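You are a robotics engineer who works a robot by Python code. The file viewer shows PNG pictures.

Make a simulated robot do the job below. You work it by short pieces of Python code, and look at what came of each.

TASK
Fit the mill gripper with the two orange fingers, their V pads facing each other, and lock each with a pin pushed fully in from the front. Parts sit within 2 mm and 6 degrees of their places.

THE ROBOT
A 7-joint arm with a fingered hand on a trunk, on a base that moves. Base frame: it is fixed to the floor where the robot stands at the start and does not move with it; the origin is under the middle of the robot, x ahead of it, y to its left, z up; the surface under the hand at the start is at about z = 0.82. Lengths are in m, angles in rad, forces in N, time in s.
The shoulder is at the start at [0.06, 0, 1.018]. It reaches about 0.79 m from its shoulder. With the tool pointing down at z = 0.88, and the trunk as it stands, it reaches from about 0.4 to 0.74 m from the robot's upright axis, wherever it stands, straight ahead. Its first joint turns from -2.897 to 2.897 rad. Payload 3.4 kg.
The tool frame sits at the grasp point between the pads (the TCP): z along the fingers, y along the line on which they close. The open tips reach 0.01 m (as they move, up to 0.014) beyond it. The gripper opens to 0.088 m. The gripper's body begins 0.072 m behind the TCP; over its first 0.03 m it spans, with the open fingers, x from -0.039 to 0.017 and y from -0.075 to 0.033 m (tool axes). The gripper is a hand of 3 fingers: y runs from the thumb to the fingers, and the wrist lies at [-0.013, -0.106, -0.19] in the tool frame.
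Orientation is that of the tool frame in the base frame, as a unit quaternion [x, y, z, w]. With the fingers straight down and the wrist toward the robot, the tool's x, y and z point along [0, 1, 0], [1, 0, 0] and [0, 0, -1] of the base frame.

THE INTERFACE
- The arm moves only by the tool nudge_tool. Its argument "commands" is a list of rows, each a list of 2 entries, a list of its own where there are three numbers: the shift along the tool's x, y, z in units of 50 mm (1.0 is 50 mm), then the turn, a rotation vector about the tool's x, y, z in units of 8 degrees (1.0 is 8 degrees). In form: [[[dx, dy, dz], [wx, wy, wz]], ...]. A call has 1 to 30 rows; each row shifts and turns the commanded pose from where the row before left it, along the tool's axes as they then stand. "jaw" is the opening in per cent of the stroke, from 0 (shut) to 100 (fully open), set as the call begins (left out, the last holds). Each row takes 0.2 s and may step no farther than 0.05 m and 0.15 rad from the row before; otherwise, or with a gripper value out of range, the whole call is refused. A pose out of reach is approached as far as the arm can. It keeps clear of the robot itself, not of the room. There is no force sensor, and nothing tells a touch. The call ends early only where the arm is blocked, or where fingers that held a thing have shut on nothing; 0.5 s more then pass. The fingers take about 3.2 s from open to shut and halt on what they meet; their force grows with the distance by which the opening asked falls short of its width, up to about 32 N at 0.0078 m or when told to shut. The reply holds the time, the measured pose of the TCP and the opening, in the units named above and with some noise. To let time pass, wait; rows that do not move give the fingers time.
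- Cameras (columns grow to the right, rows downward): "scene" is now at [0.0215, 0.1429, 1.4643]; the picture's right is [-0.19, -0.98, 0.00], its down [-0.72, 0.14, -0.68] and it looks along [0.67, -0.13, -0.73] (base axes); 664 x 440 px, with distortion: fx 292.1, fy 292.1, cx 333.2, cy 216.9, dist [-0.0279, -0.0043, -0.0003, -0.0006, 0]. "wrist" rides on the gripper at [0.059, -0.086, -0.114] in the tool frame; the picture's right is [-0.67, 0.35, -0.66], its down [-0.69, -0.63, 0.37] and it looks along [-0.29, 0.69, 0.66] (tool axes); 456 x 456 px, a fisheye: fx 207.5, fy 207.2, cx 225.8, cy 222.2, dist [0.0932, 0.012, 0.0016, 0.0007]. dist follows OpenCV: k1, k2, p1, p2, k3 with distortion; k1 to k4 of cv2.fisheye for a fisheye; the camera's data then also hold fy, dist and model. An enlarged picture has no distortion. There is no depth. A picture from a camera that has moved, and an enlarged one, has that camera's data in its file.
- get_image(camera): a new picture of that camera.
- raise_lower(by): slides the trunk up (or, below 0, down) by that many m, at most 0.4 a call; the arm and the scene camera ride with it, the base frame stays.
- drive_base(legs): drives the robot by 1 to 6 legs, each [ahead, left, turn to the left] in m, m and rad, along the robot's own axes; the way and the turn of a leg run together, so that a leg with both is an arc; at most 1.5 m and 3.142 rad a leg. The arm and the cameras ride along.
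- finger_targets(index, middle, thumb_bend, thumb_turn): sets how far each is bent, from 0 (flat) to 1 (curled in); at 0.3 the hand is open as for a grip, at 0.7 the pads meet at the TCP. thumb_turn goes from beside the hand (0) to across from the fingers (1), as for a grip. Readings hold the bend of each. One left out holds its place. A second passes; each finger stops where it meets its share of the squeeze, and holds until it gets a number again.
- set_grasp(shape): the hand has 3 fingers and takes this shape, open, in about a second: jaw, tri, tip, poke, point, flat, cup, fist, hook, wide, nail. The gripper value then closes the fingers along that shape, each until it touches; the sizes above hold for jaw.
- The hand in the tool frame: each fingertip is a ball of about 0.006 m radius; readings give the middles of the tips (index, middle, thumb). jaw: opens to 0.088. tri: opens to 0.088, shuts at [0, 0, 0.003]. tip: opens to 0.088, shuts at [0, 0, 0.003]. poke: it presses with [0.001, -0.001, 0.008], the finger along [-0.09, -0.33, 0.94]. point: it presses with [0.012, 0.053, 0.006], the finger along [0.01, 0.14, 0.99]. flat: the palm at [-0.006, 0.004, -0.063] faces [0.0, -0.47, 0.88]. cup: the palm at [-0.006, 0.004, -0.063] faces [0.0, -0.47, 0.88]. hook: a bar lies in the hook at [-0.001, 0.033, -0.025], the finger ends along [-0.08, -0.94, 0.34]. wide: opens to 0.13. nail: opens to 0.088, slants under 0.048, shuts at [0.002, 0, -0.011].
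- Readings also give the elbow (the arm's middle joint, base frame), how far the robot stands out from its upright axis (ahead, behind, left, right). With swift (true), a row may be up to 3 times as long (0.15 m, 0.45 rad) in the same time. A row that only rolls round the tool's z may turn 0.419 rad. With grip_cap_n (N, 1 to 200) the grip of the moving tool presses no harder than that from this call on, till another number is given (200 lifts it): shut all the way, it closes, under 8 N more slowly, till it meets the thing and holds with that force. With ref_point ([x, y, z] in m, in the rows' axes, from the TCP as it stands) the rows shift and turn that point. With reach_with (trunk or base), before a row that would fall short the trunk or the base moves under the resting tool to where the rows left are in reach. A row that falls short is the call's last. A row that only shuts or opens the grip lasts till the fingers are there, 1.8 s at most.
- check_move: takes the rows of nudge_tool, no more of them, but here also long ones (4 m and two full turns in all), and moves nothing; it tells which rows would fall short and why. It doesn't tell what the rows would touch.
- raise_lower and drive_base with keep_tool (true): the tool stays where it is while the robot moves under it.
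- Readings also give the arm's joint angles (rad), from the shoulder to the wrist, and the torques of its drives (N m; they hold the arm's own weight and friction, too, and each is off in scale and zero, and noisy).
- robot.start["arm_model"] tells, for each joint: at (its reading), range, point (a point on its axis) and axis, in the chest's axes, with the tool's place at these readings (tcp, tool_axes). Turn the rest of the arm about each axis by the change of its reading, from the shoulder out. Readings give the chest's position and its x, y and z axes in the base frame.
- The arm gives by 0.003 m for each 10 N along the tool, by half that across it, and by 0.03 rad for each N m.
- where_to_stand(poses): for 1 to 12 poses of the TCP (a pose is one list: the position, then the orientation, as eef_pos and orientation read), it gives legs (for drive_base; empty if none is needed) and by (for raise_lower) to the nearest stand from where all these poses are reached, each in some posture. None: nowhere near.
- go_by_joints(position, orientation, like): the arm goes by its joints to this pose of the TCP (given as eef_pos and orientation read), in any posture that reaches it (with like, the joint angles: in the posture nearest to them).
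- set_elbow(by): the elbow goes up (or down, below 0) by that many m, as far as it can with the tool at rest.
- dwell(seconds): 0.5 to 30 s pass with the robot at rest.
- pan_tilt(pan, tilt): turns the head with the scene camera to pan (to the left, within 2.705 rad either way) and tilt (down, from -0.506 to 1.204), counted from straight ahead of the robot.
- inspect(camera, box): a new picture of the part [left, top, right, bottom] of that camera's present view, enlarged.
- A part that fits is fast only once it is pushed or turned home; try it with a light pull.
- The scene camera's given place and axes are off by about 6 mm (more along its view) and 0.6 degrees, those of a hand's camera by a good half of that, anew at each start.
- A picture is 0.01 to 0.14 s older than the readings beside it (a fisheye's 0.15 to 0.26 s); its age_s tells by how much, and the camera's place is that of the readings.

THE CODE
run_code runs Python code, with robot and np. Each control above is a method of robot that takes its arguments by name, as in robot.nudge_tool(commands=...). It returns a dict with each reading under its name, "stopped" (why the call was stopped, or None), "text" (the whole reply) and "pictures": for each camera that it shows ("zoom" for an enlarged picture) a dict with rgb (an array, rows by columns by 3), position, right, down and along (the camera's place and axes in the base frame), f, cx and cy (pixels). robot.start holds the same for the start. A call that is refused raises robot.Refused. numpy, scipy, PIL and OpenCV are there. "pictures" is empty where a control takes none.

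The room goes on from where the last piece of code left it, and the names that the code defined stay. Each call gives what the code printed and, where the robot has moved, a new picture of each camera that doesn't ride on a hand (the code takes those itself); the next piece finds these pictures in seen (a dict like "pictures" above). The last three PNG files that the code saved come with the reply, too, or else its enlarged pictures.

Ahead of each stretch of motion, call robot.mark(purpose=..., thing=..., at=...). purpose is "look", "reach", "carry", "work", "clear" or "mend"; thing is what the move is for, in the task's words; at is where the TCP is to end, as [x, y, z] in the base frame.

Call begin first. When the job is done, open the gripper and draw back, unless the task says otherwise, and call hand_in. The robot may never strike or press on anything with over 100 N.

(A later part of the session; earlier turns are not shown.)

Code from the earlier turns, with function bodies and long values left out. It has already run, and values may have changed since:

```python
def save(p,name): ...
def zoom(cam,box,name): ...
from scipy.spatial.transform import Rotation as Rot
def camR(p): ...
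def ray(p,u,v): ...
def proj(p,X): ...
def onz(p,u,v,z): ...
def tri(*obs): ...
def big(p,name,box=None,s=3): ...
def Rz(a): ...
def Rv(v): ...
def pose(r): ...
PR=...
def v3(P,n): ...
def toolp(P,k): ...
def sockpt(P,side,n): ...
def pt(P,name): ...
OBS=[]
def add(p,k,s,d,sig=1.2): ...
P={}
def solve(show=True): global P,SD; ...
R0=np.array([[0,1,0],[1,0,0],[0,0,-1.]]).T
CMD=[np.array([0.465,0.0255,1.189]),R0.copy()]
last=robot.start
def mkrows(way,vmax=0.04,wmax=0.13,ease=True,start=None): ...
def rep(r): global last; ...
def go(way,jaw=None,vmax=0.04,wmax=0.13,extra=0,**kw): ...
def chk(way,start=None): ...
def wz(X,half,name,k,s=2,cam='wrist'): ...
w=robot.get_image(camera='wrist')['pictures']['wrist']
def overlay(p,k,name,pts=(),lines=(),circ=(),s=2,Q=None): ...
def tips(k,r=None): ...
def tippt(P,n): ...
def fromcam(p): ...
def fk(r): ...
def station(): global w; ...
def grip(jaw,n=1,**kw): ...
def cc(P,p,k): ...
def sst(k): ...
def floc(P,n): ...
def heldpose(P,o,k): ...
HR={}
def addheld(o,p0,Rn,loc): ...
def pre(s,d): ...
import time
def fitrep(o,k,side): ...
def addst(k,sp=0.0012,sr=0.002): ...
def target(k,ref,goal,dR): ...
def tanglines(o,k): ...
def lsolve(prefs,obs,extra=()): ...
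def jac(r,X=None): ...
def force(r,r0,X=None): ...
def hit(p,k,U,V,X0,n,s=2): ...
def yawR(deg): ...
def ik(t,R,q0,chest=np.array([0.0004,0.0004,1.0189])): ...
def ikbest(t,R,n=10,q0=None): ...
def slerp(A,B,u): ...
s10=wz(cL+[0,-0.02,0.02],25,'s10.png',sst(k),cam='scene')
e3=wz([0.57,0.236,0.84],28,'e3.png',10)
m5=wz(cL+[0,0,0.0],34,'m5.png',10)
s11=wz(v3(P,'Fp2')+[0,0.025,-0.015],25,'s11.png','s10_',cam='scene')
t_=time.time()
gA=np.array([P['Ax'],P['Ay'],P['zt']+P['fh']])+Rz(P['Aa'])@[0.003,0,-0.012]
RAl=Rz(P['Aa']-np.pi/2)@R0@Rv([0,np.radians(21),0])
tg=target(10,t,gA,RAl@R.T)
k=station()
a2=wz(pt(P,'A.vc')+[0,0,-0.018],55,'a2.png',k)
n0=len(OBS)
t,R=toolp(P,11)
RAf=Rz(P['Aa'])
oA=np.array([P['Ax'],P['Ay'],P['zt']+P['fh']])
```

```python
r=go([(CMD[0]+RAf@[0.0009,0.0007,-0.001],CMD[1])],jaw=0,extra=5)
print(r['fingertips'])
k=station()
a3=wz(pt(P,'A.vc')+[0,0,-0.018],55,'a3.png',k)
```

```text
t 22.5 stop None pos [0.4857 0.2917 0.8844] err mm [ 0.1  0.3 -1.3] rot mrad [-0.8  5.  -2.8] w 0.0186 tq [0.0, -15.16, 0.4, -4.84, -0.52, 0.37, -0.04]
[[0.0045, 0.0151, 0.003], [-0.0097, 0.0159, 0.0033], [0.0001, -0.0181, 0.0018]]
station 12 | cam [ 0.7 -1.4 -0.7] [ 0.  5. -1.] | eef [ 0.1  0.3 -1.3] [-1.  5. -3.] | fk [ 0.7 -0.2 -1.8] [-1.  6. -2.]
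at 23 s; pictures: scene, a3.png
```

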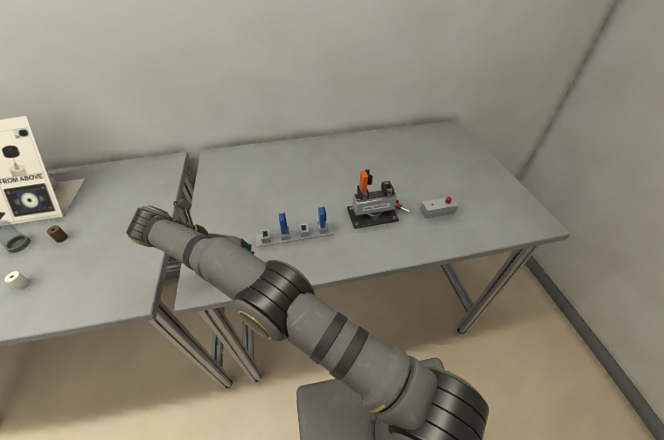

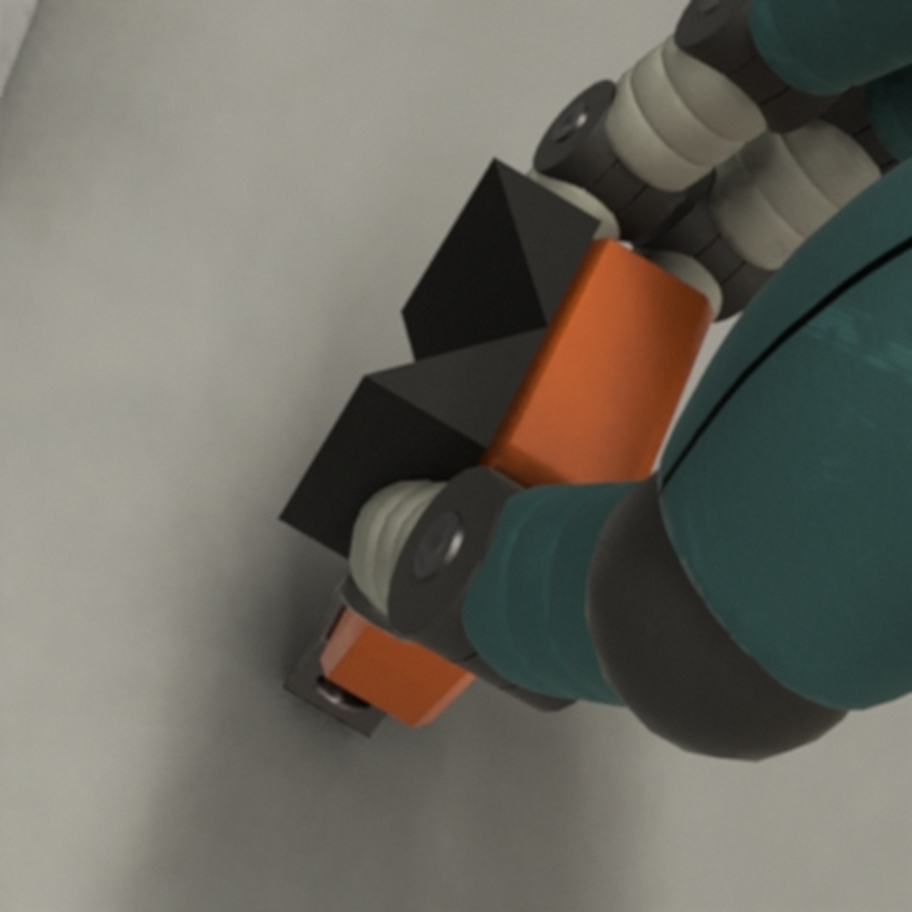

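```python
t,R=toolp(P,12)
addheld('hA',R.T@(oA-t),R.T@RAf,lambda P,m:floc(P,m))
n0=len(OBS)
add(a3,12,2,pre('hA.12_',{'lt':(366,376),'ltb':(278,518),'rt':(495,157),'rtb':(401,314),'ri':(601,222),'vc':(547,326),'tfl':(284,686),'tbl':(370,737),'obl2':(414,726),'ofl2':(324,675)}))
lsolve(['hAh'],OBS[n0:]); del OBS[n0:]
tf,Rf=heldpose(P,'hA',12); tb=tf+Rf@floc(P,'o0'); cR=pt(P,'R.c')
dR=Rz(P['Ma']+np.pi/2)@Rf.T
Rn=dR@R; tn=cR+dR@(t-tb)-[0.002,0,0]
print(tn,Rn)
p0,Rc=CMD[0].copy(),CMD[1].copy()
way=[(p0+[0,-0.002,0.035],Rc),(p0+[0.005,-0.05,0.10],slerp(Rc,Rn,0.14)),([0.535,-0.04,tn[2]+0.035],slerp(Rc,Rn,0.9)),([0.565,tn[1]+0.003,tn[2]+0.03],Rn),(tn+[0,0,0.016],Rn)]
chk(way)
robot.mark(purpose='carry',thing='orange finger to the right socket of the mill gripper',at=(tn+[0,0,-0.0165]).tolist())
r=go(way,wmax=0.14); print(r['fingertips'],r['joint angles'])
k=station(); big(w,'w.png',s=2)
d1=wz(cR+[-0.004,0,0.008],30,'d1.png',k)
d2=wz(toolp(P,k)[0]+[0,0,-0.012],55,'d2.png',k)
s12=wz(cR+[0,0.015,0.025],25,'s12.png',sst(k),cam='scene')
```

```text
rms 0.43 []
hAhp0=0.0013(0.3) hAhr0=0.0014(5.2) hAhp1=-0.0006(0.5) hAhr1=-0.0003(3.1) hAhp2=-0.0134(0.6) hAhr2=0.0029(6.0)
[ 0.609  -0.1169  0.9897] [[-0.0243  0.9997 -0.0074]
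 [ 0.9357  0.0254  0.3518]
 [ 0.3518  0.0016 -0.9361]]
every row is in reach
fingertips at the last pose, as now bent (base frame): [[0.625, -0.112, 1.004], [0.625, -0.124, 0.999], [0.591, -0.118, 1.003]]
t 26.8 stop None pos [ 0.6086 -0.1183  1.0066] err mm [-0.4 -1.4  0.9] rot mrad [-1.4  0.3 -2.6] w 0.0184 tq [0.05, -12.5, 0.34, -5.55, 0.52, -0.11, 0.0]
[[0.0045, 0.0151, 0.003], [-0.0077, 0.0167, 0.0027], [0.0001, -0.0181, 0.0018]] [0.237, 0.621, -0.293, 1.18, 0.871, 1.023, -0.686]
station 13 | cam [-0.1  0.3  2.5] [-1. -1. -1.] | eef [-0.4 -1.4  0.9] [-1.  0. -3.] | fk [ 1.1 -0.9  2.1] [-1.  0. -2.]
at 27 s; pictures: scene, d1.png, d2.png, s12.png
```

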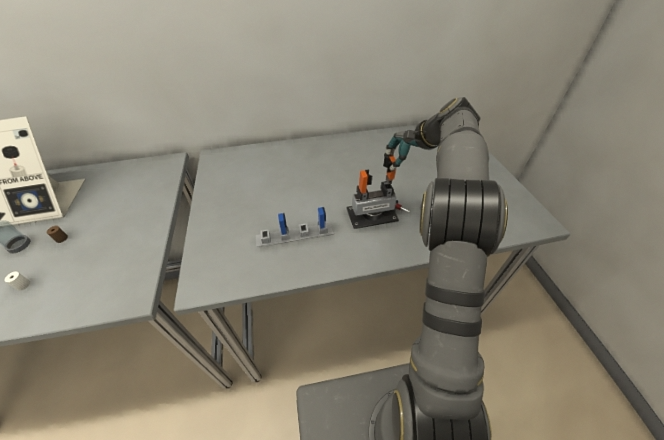

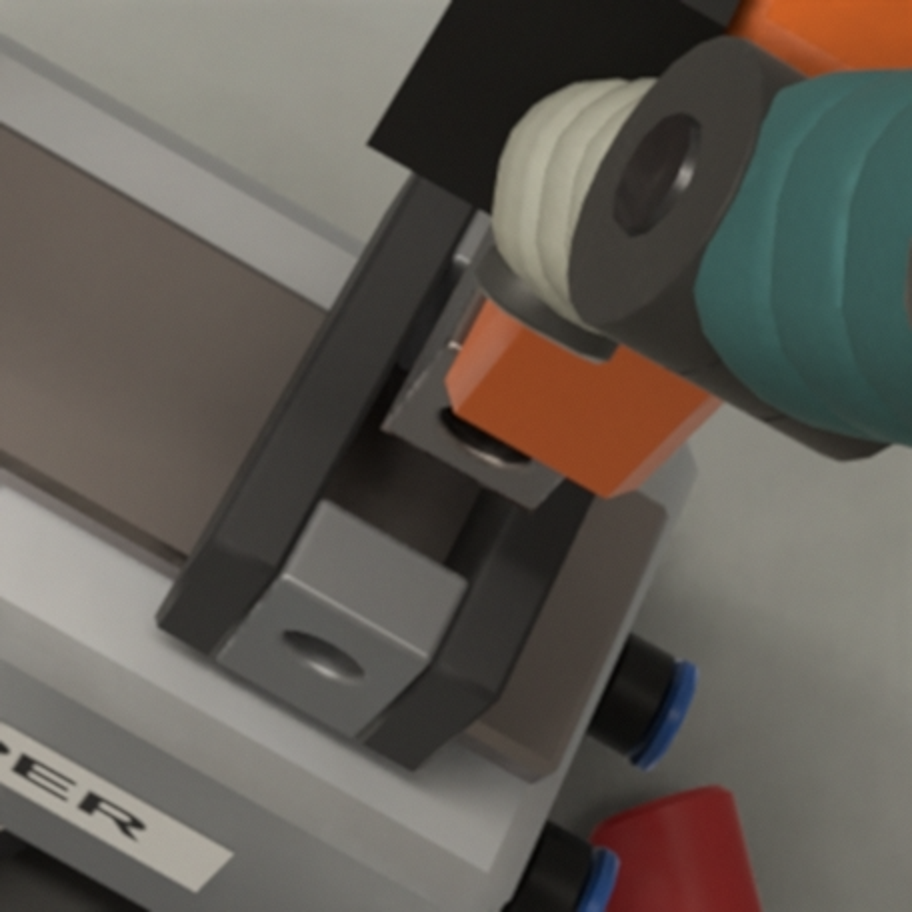

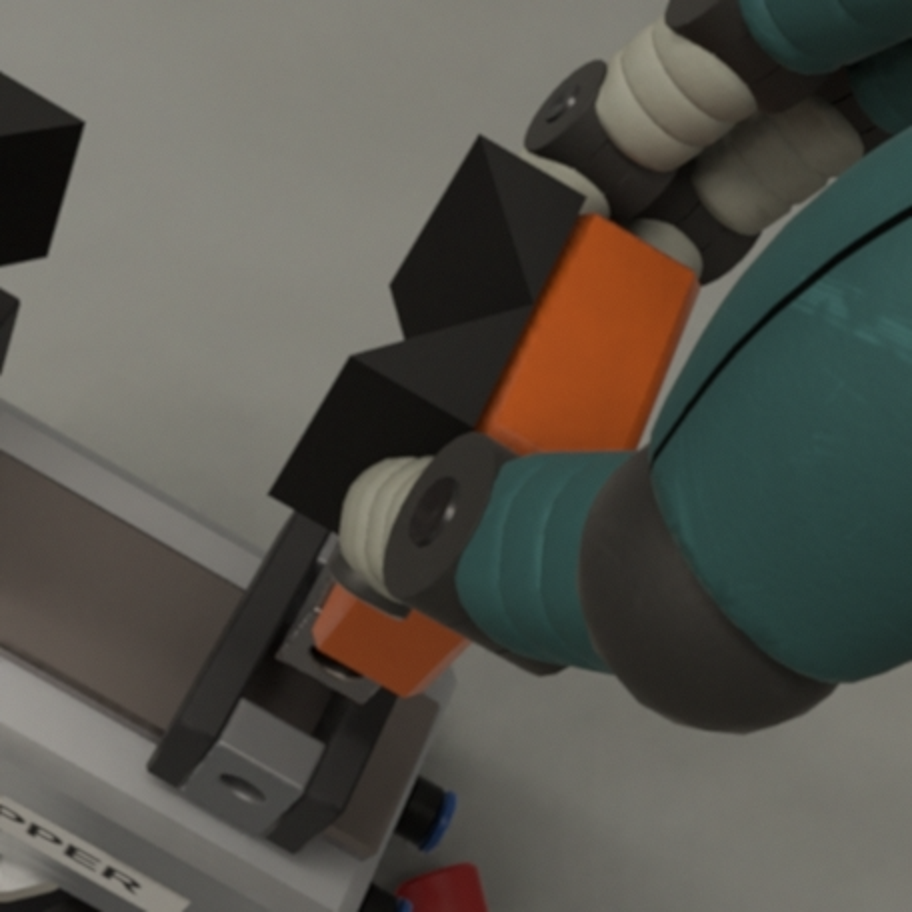

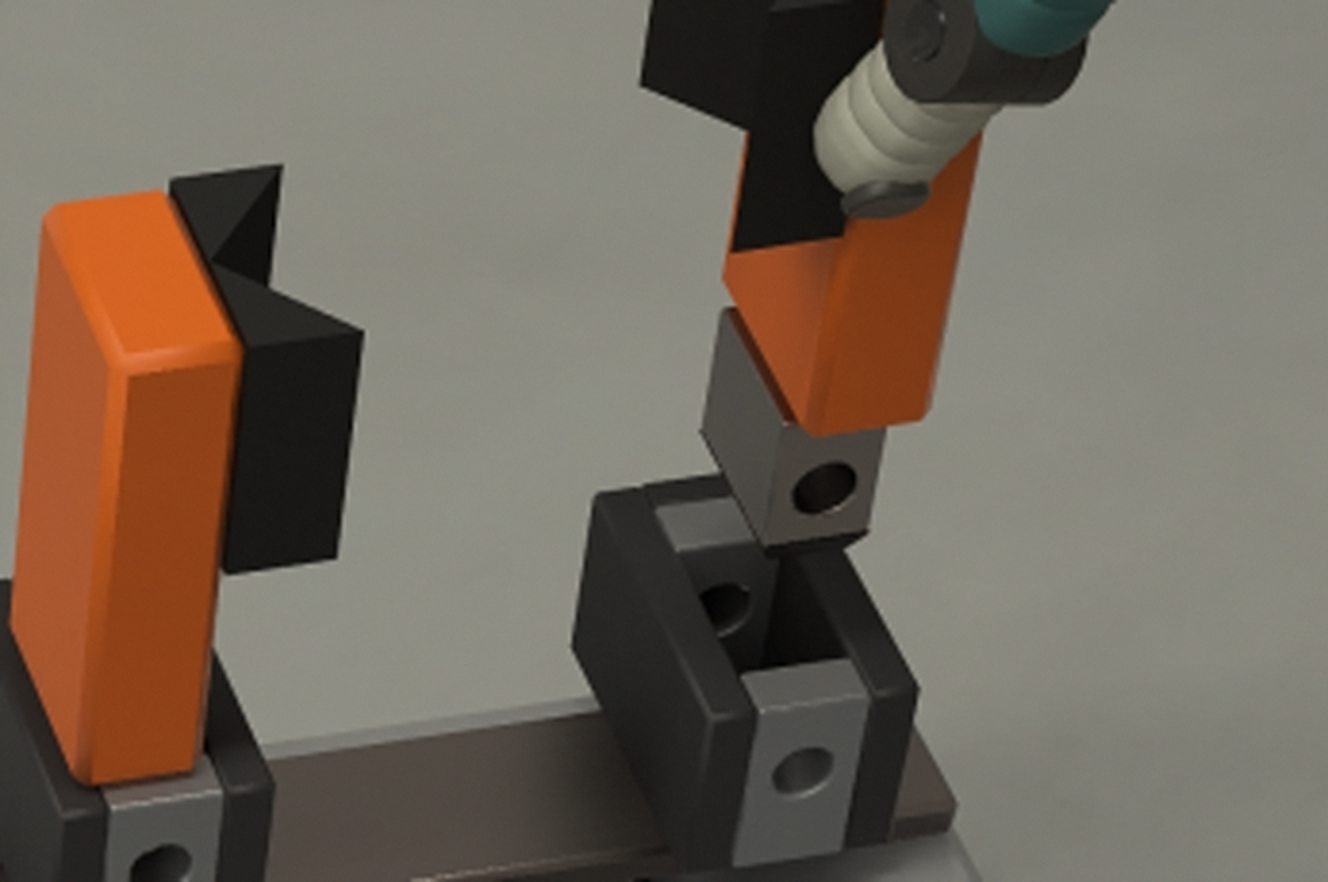

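```python
n0=len(OBS)
add(d1,13,2,pre('hA.13_',{'ltb':(368,145),'tfl':(381,428),'tbl':(532,510),'obl2':(609,498),'ofl2':(453,412),'ofl1':(444,382)}))
add(d2,13,2,pre('hA.13_',{'lt':(351,355),'ltb':(268,494),'rt':(480,134),'rtb':(389,287),'ri':(586,197),'vc':(533,303)}))
add(d1,13,2,pre('R.',{'hole':(322,655),'ftl':(283,574),'ftr':(429,660),'fil':(325,499),'fir':(468,581),'fbl':(218,659),'fbr':(354,738),'bil':(452,257)}))
add(s12,'s13_',2,{'L.hole':(162,865),'L.ftl':(109,808),'L.ftr':(221,792),'R.hole':(803,773),'R.ftl':(758,712),'R.ftr':(866,696),'R.fir':(848,658),'R.fil':(741,674),'R.fbl':(732,866),'R.fbr':(842,850),'R.bol':(654,506)})
add(s12,'s13_',2,pre('hA.13_',{'tfl':(763,546),'tbl':(868,530),'tfr':(699,432),'ltb':(731,253),'rtb':(640,85),'lib':(844,236),'obl2':(922,420),'ofl2':(822,436),'ofr1':(721,277)}))
lsolve(['k13','s13_','hAh'],OBS[n0:])
tb,c,dR=fitrep('hA',13,'R')
q1=wz([0.607,-0.178,0.84],38,'q1.png',13)
sh1=wz(toolp(P,13)[0]+[-0.02,-0.02,0.045],45,'sh1.png','s13_',cam='scene')
```

```text
rms 0.7 []
hAhp0=0.0016(0.2) hAhr0=-0.0061(3.3) hAhp1=-0.0009(0.3) hAhr1=-0.0016(2.0) hAhp2=-0.0130(0.4) hAhr2=-0.0140(3.9) k13p0=0.0002(0.3) k13r0=-0.0029(2.0) k13p1=-0.0003(0.2) k13r1=-0.0007(1.8) k13p2=-0.0005(0.5) k13r2=-0.0002(1.9) s13_r0=0.0000(0.6) s13_r1=0.0001(0.3) s13_r2=0.0001(0.6)
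tang - socket mm [-1.17  0.15 17.82] turn needed deg [ 0.2595  0.8488 -0.6971]
at 27 s; pictures: q1.png, sh1.png
```

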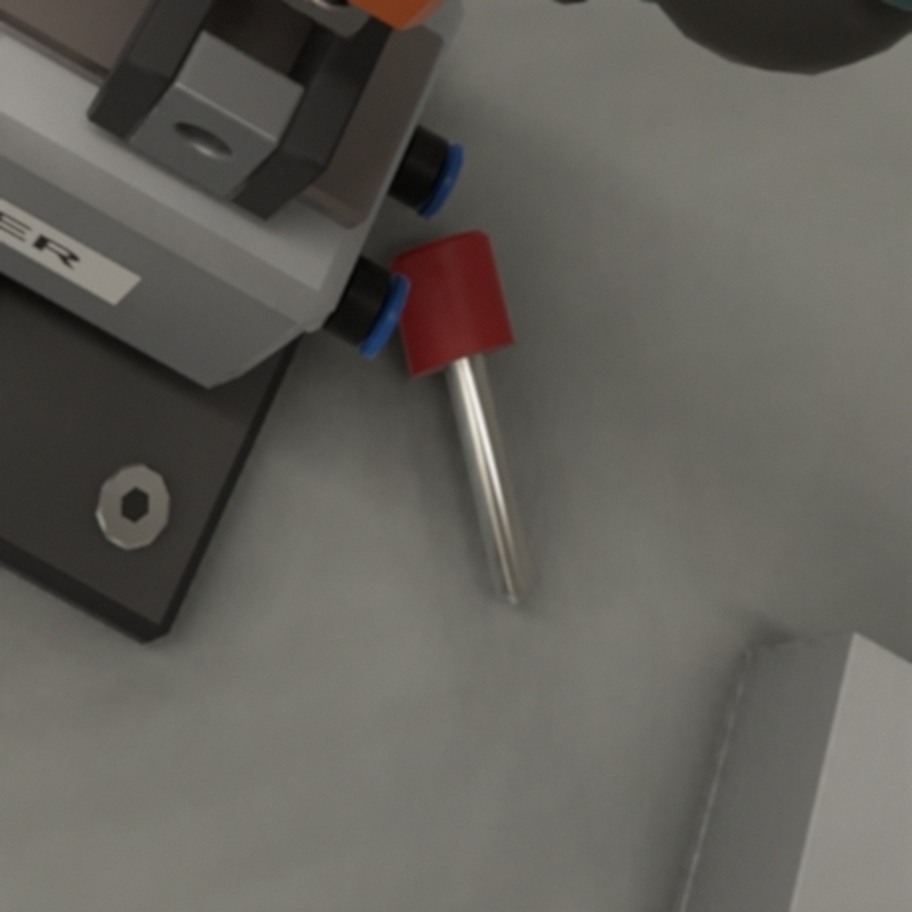

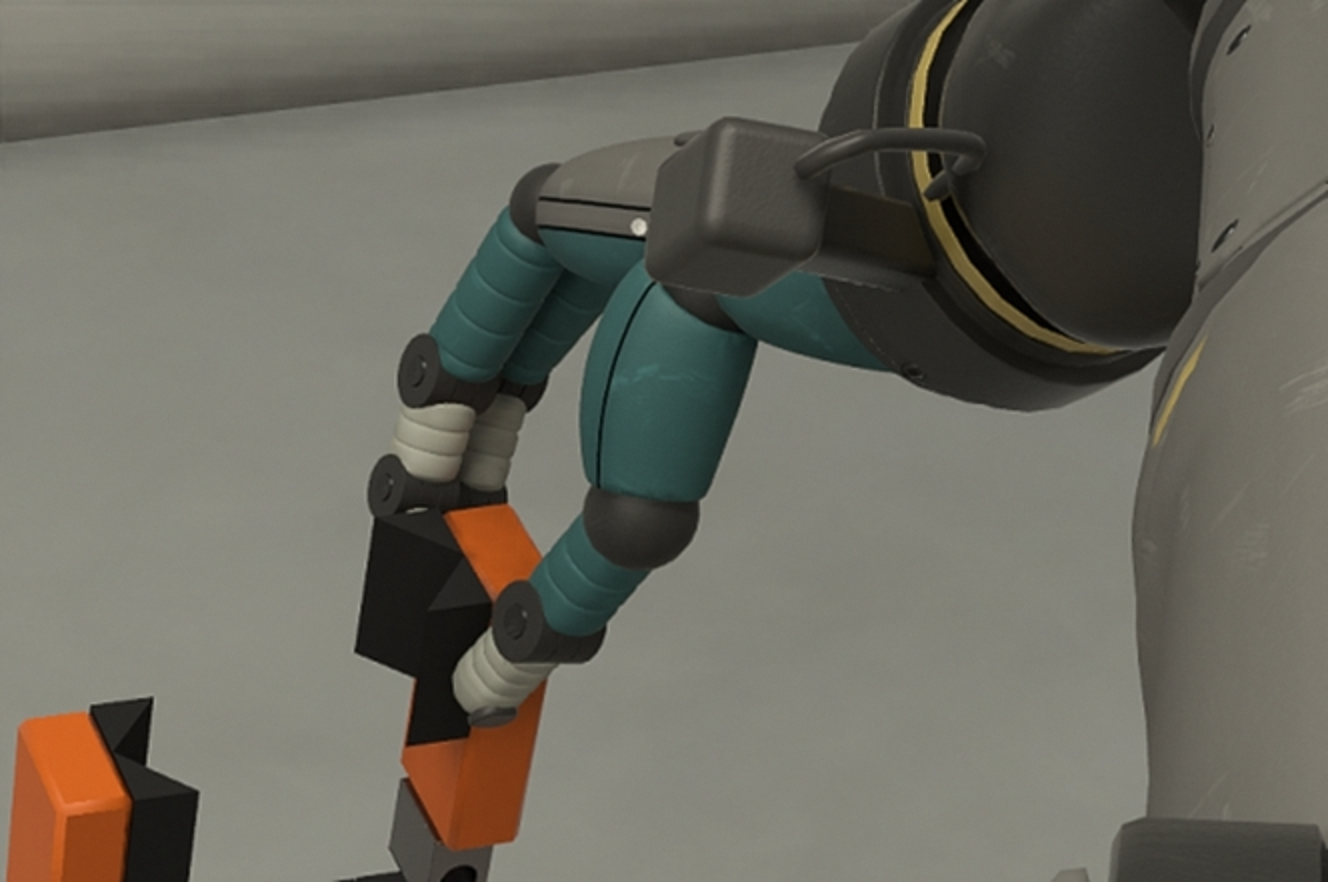

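```python
wh1=zoom('wrist',[180,165,360,345],'wh1.png'); big(wh1,'wh1.png',s=2)
r=go([target(13,tb,c+[0,0,0.0048],dR)],vmax=0.007,extra=1)
k=station()
d3=wz(cR+[-0.004,0,0.004],28,'d3.png',k)
s13=wz(cR+[0,0.015,0.025],25,'s13.png',sst(k),cam='scene')
```

```text
t 27.8 stop None pos [ 0.6116 -0.1179  0.9924] err mm [ 0.4 -0.6 -0.3] rot mrad [-3.  -1.  -0.9] w 0.0178 tq [0.35, -12.79, 0.07, -5.61, 0.47, -0.05, -0.03]
station 14 | cam [2.  0.4 0.8] [-4.  0. -1.] | eef [ 0.4 -0.6 -0.3] [-3. -1. -1.] | fk [ 1.7 -0.7  1. ] [-2.  1. -2.]
at 28 s; pictures: scene, wh1.png, d3.png, s13.png
```

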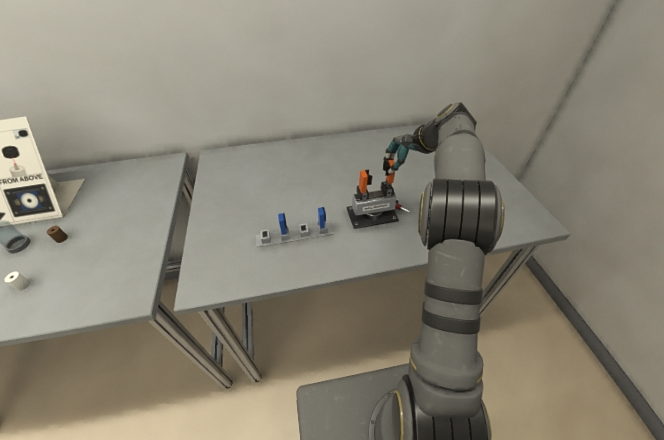

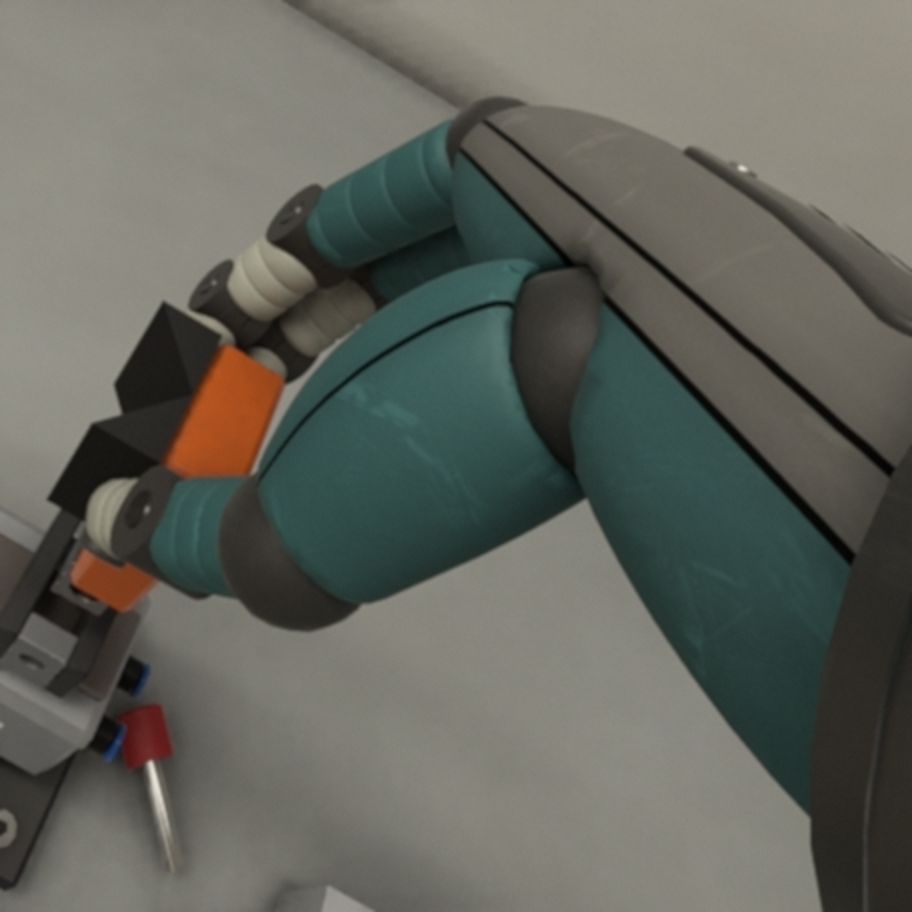

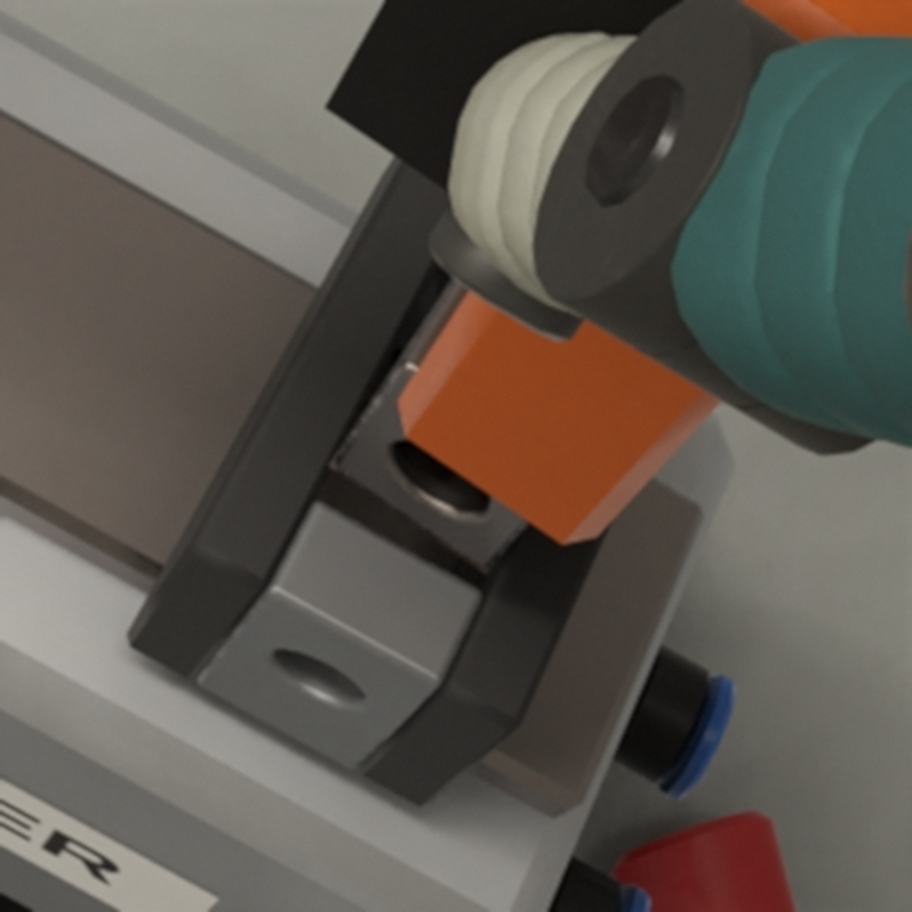

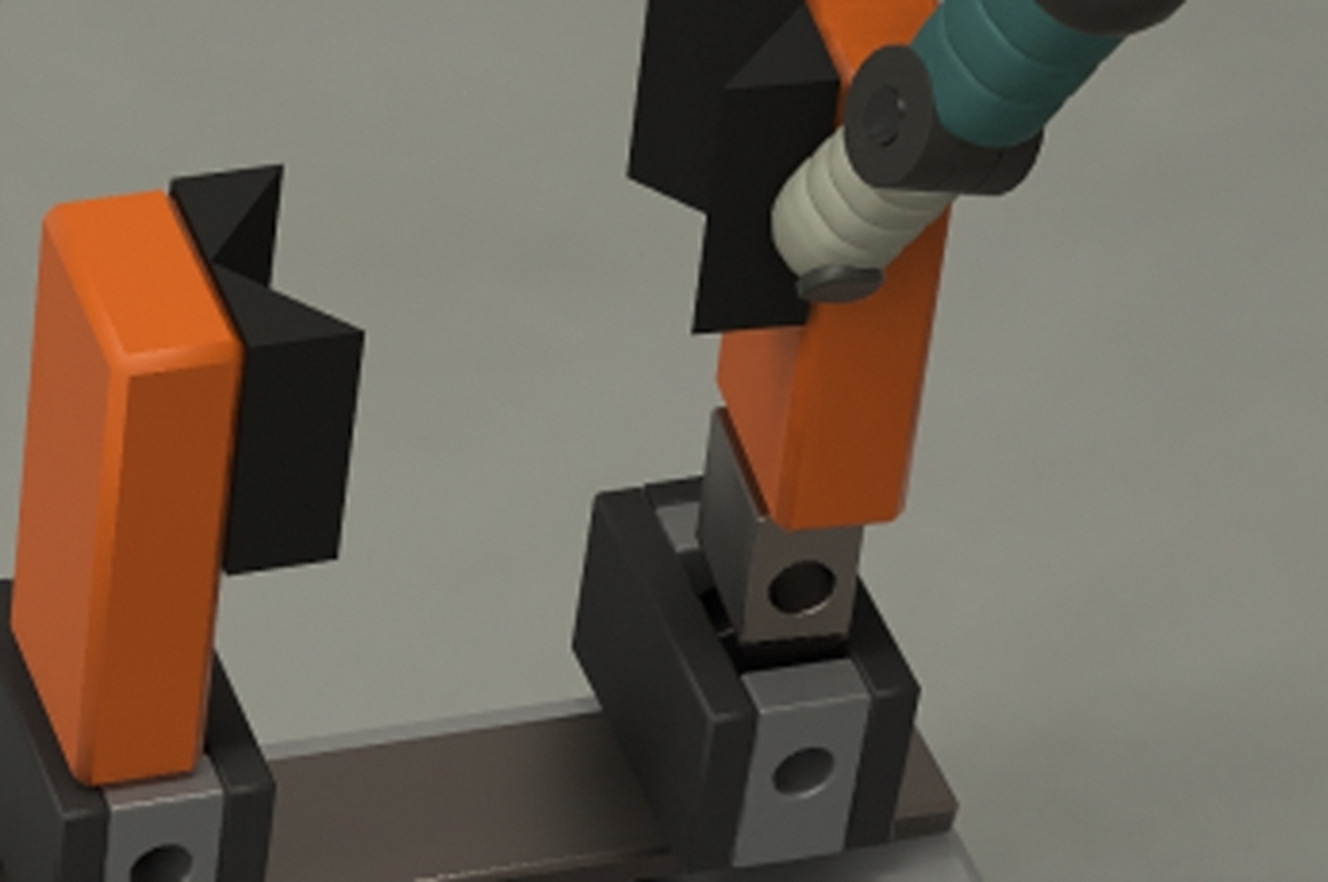

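```python
n0=len(OBS)
addheld('hE',v3(P,'hAhp'),Rv(v3(P,'hAhr'))@HR['hA'],lambda P,m:floc(P,m))
add(d3,14,2,pre('hE.14_',{'ltb':(325,106),'tfl':(331,466),'tbl':(485,567),'obl2':(565,544),'ofl2':(406,437),'ofl1':(397,404)}))
add(d3,14,2,pre('R.',{'hole':(320,677),'ftl':(272,587),'ftr':(439,684),'fil':(318,501),'fir':(482,594),'fbl':(200,681),'fbr':(356,770)}))
add(s13,'s14_',2,{'L.hole':(162,865),'L.ftl':(109,808),'L.ftr':(222,792),'R.hole':(804,773),'R.ftl':(759,712),'R.ftr':(867,696),'R.fir':(849,658),'R.fil':(742,674),'R.fbl':(733,866),'R.fbr':(843,850),'R.bol':(655,506)})
add(s13,'s14_',2,pre('hE.14_',{'tfl':(742,642),'tbl':(848,633),'ltb':(692,333),'rtb':(626,175),'lib':(806,324),'obl2':(895,520),'ofl2':(792,530),'ofr1':(716,382),'lt':(723,90),'li':(839,80)}))
lsolve(['k14','s14_','hEh'],OBS[n0:])
tb,c,dR=fitrep('hE',14,'R'); print(last['fingertips'],last['bend'])
d4=wz(toolp(P,k)[0]+[0,0,-0.012],55,'d4.png',k)
```

```text
rms 0.86 []
k14p0=0.0002(0.3) k14r0=0.0004(1.8) k14p1=-0.0006(0.1) k14r1=-0.0019(2.1) k14p2=-0.0003(0.8) k14r2=0.0003(1.9) s14_r0=-0.0004(0.7) s14_r1=0.0003(0.3) s14_r2=0.0006(0.6) hEhp0=0.0021(0.4) hEhr0=0.0061(4.5) hEhp1=-0.0003(0.4) hEhr1=-0.0113(2.7) hEhp2=-0.0125(0.8) hEhr2=0.1004(5.4)
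tang - socket mm [-0.38 -0.43  3.01] turn needed deg [ 0.7115 -2.368   5.2534]
[[0.0035, 0.0153, 0.0033], [-0.0105, 0.0161, 0.0028], [0.0018, -0.0182, 0.0021]] [0.61, 0.61, 0.59, 1.0]
at 28 s; pictures: d4.png
```

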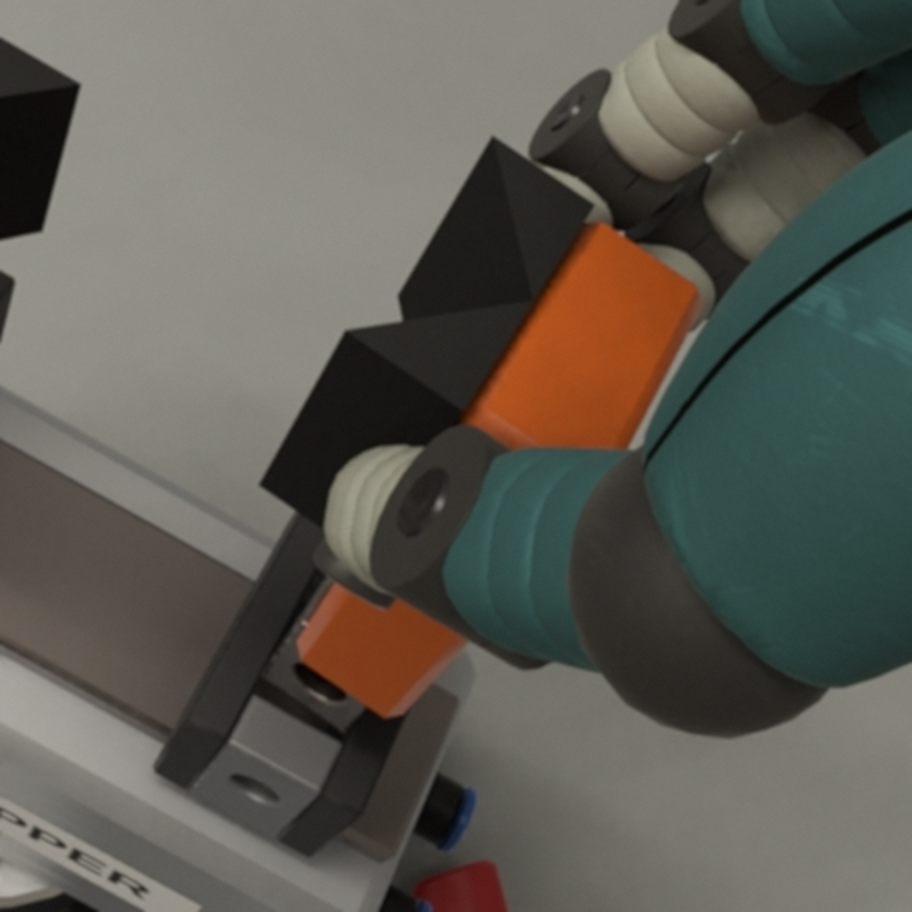

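```python
add(d4,14,2,pre('hE.14_',{'lt':(346,331),'ltb':(260,484),'rt':(493,136),'rtb':(398,297),'ri':(594,205),'vc':(531,301)}))
lsolve(['k14','s14_','hEh'],OBS[n0:])
tb,c,dR=fitrep('hE',14,'R')
r=go([target(14,tb,c+[0,0,0.003],dR)],wmax=0.05,extra=1); print(r['fingertips'])
k=station()
d5=wz(cR+[-0.004,0,0.004],28,'d5.png',k)
d6=wz(toolp(P,k)[0]+[0,0,-0.012],55,'d6.png',k)
s14=wz(cR+[0,0.015,0.025],25,'s14.png',sst(k),cam='scene')
```

```text
rms 0.82 []
k14p0=0.0004(0.3) k14r0=-0.0001(1.6) k14p1=-0.0006(0.1) k14r1=-0.0020(2.0) k14p2=-0.0009(0.5) k14r2=0.0005(1.9) s14_r0=-0.0003(0.7) s14_r1=0.0002(0.3) s14_r2=0.0006(0.6) hEhp0=0.0022(0.2) hEhr0=0.0062(3.4) hEhp1=-0.0005(0.3) hEhr1=-0.0099(1.9) hEhp2=-0.0131(0.4) hEhr2=0.1033(3.9)
tang - socket mm [-0.44 -0.43  3.01] turn needed deg [ 0.6602 -2.4252  5.3938]
t 29.3 stop None pos [ 0.6103 -0.1191  0.9932] err mm [ 1.6 -1.7  0.4] rot mrad [-0.3  0.6 -6.3] w 0.0175 tq [-0.16, -12.94, 0.37, -5.48, 0.57, -0.1, -0.02]
[[0.005, 0.0161, 0.003], [-0.0087, 0.0161, 0.0039], [-0.0003, -0.0173, 0.0018]]
station 15 | cam [ 2.1  0.8 -1. ] [ 2.  1. -4.] | eef [ 1.6 -1.7  0.4] [-0.  1. -6.] | fk [ 1.8 -0.7 -0. ] [ 2.  1. -5.]
at 29 s; pictures: scene, d5.png, d6.png, s14.png
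```

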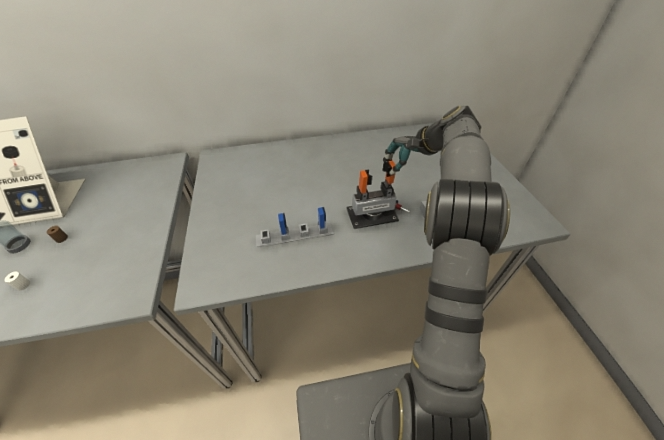

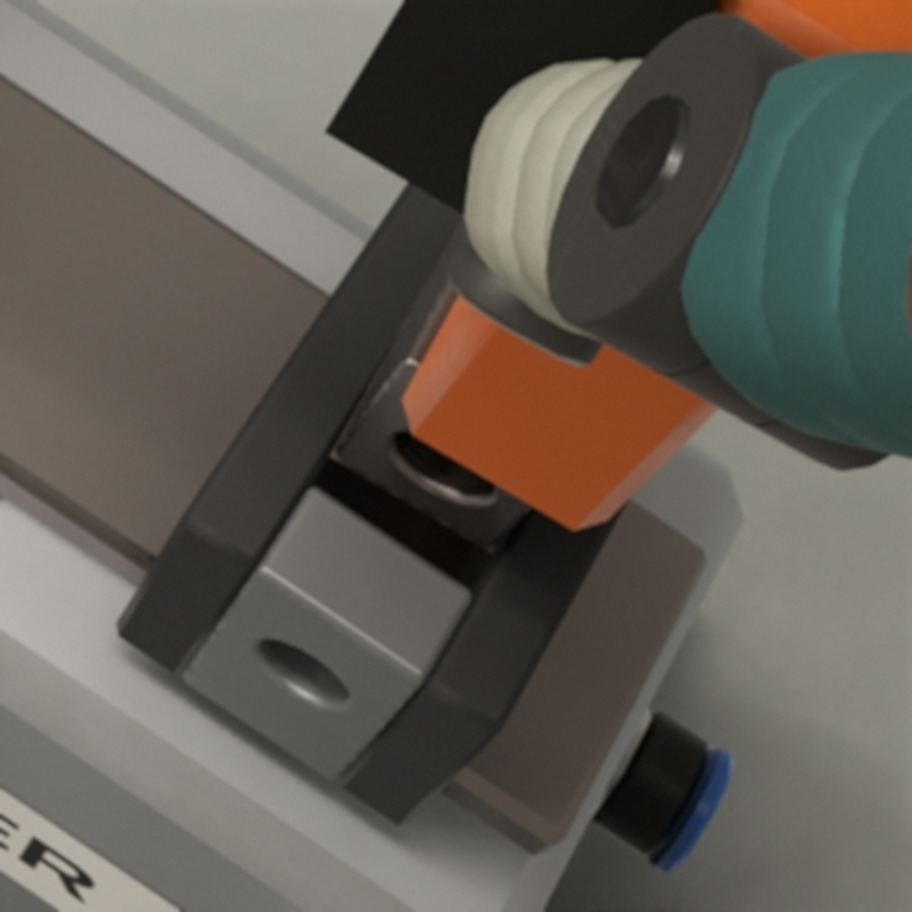

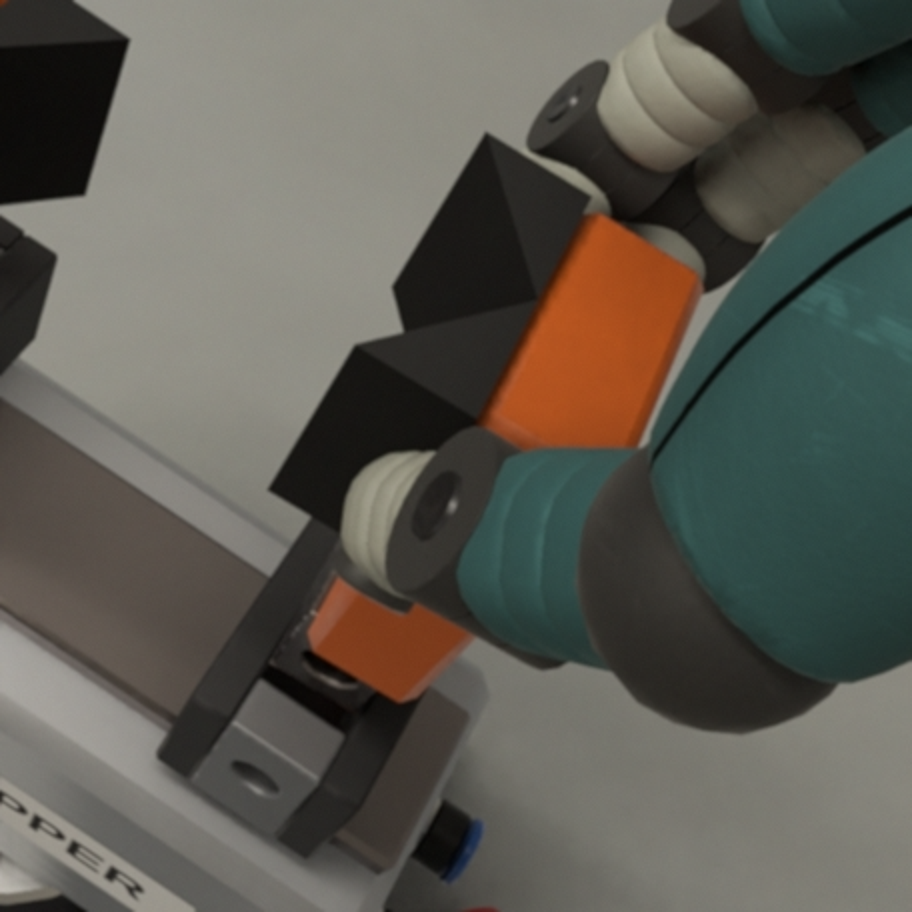

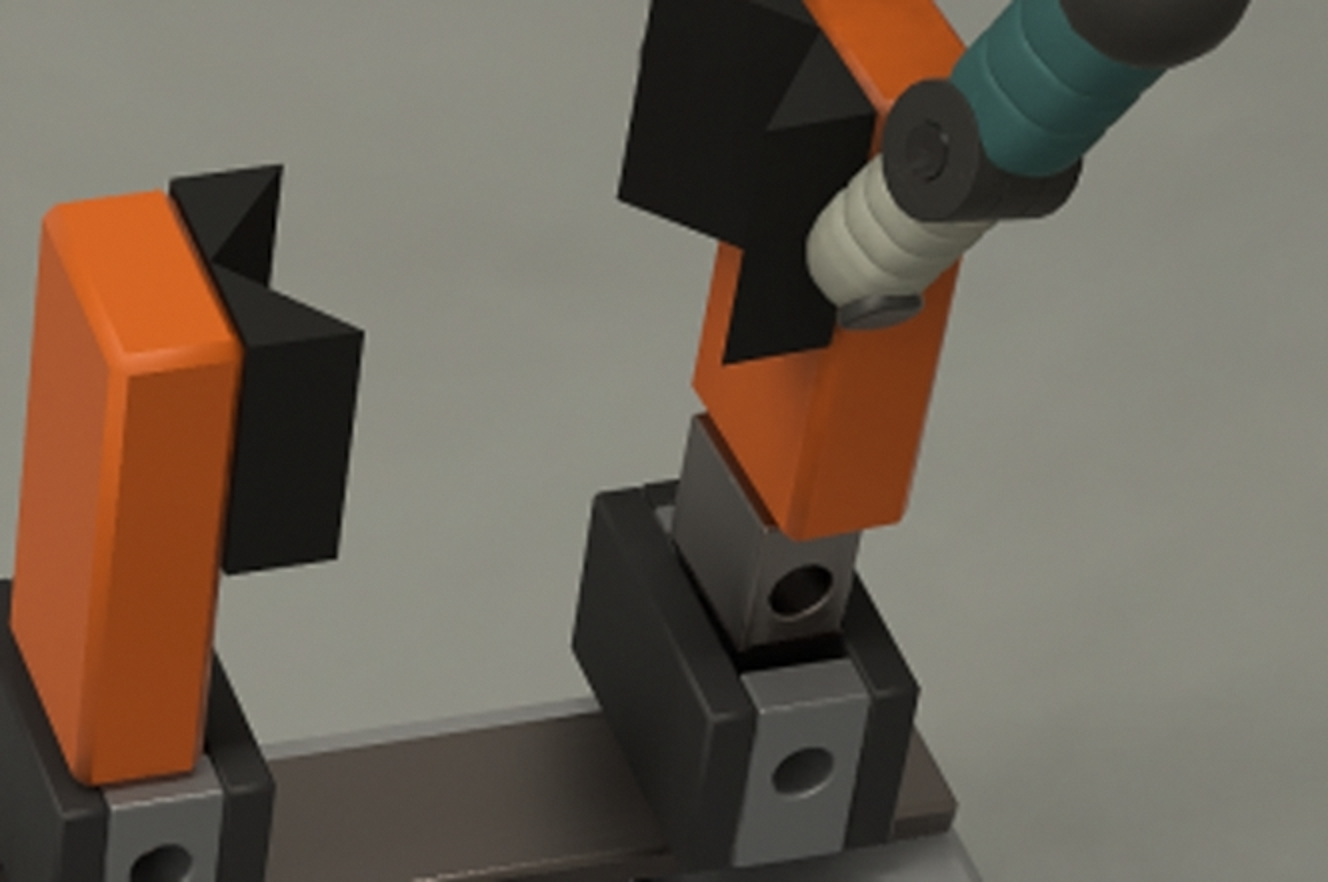

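```python
n0=len(OBS)
addheld('hF',v3(P,'hAhp'),Rv(v3(P,'hAhr'))@HR['hA'],lambda P,m:floc(P,m))
add(d5,15,2,pre('hF.15_',{'ltb':(326,131),'tfl':(331,456),'tbl':(490,548),'obl2':(577,531),'ofl2':(410,433),'ofl1':(401,400)}))
add(d6,15,2,pre('hF.15_',{'lt':(356,346),'ltb':(269,489),'rt':(487,133),'rtb':(392,288),'ri':(590,196),'vc':(537,299)}))
add(d5,15,2,pre('R.',{'hole':(303,673),'ftl':(260,566),'ftr':(420,681),'fil':(313,484),'fir':(472,595),'fbl':(184,674),'fbr':(333,781)}))
SOCK14={'L.hole':(162,865),'L.ftl':(109,808),'L.ftr':(221,792),'R.hole':(803,773),'R.ftl':(758,712),'R.ftr':(866,696),'R.fir':(848,658),'R.fil':(741,674),'R.fbl':(732,866),'R.fbr':(842,850),'R.bol':(654,506)}
add(s14,'s15_',2,SOCK14)
add(s14,'s15_',2,pre('hF.15_',{'tfl':(741,651),'tbl':(841,630),'ltb':(722,365),'rtb':(617,198),'lib':(831,345),'obl2':(897,522),'ofl2':(802,541),'ofr1':(691,384),'lt':(766,132),'li':(876,113)}))
lsolve(['k15','s15_','hFh'],OBS[n0:])
tb,c,dR=fitrep('hF',15,'R'); print(last['bend'])
```

```text
rms 0.7 []
k15p0=-0.0002(0.3) k15r0=-0.0023(1.9) k15p1=-0.0007(0.1) k15r1=-0.0009(1.8) k15p2=0.0003(0.4) k15r2=0.0006(1.9) s15_r0=-0.0002(0.6) s15_r1=0.0002(0.3) s15_r2=0.0002(0.6) hFhp0=0.0015(0.2) hFhr0=0.0112(3.2) hFhp1=-0.0005(0.3) hFhr1=0.0024(1.9) hFhp2=-0.0131(0.4) hFhr2=0.0301(3.8)
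tang - socket mm [0.88 0.85 2.2 ] turn needed deg [-0.9411  1.0852 -3.9014]
[0.61, 0.6, 0.59, 1.0]
at 29 s; pictures: none, as the robot has not moved
```

```python
dR2=Rv(Rot.from_matrix(dR).as_rotvec()*1.08)
r=go([target(15,tb,c+[0,0,0.0025],dR2)],wmax=0.05,extra=2,jaw=0,grip_cap_n=14); print(r['fingertips'],r['bend'])
k=station()
d7=wz(cR+[-0.004,0,0.004],28,'d7.png',k)
d8=wz(toolp(P,k)[0]+[0,0,-0.012],55,'d8.png',k)
s15=wz(cR+[0,0.015,0.025],25,'s15.png',sst(k),cam='scene')
```

```text
t 30.8 stop None pos [ 0.6093 -0.1182  0.9917] err mm [-0.  -1.1 -1.4] rot mrad [ 2.6  1.  -2.3] w 0.0198 tq [-0.02, -12.74, 0.23, -5.53, 0.54, -0.12, -0.05]
[[0.0062, 0.0143, 0.0027], [-0.0091, 0.0169, 0.0027], [-0.0021, -0.0186, 0.0018]] [0.61, 0.6, 0.6, 1.0]
station 16 | cam [1.7 0.3 0.2] [ 3. -1. -1.] | eef [-0.  -1.1 -1.4] [ 3.  1. -2.] | fk [1.7 0.1 0.6] [ 2. -0. -2.]
at 31 s; pictures: scene, d7.png, d8.png, s15.png
```

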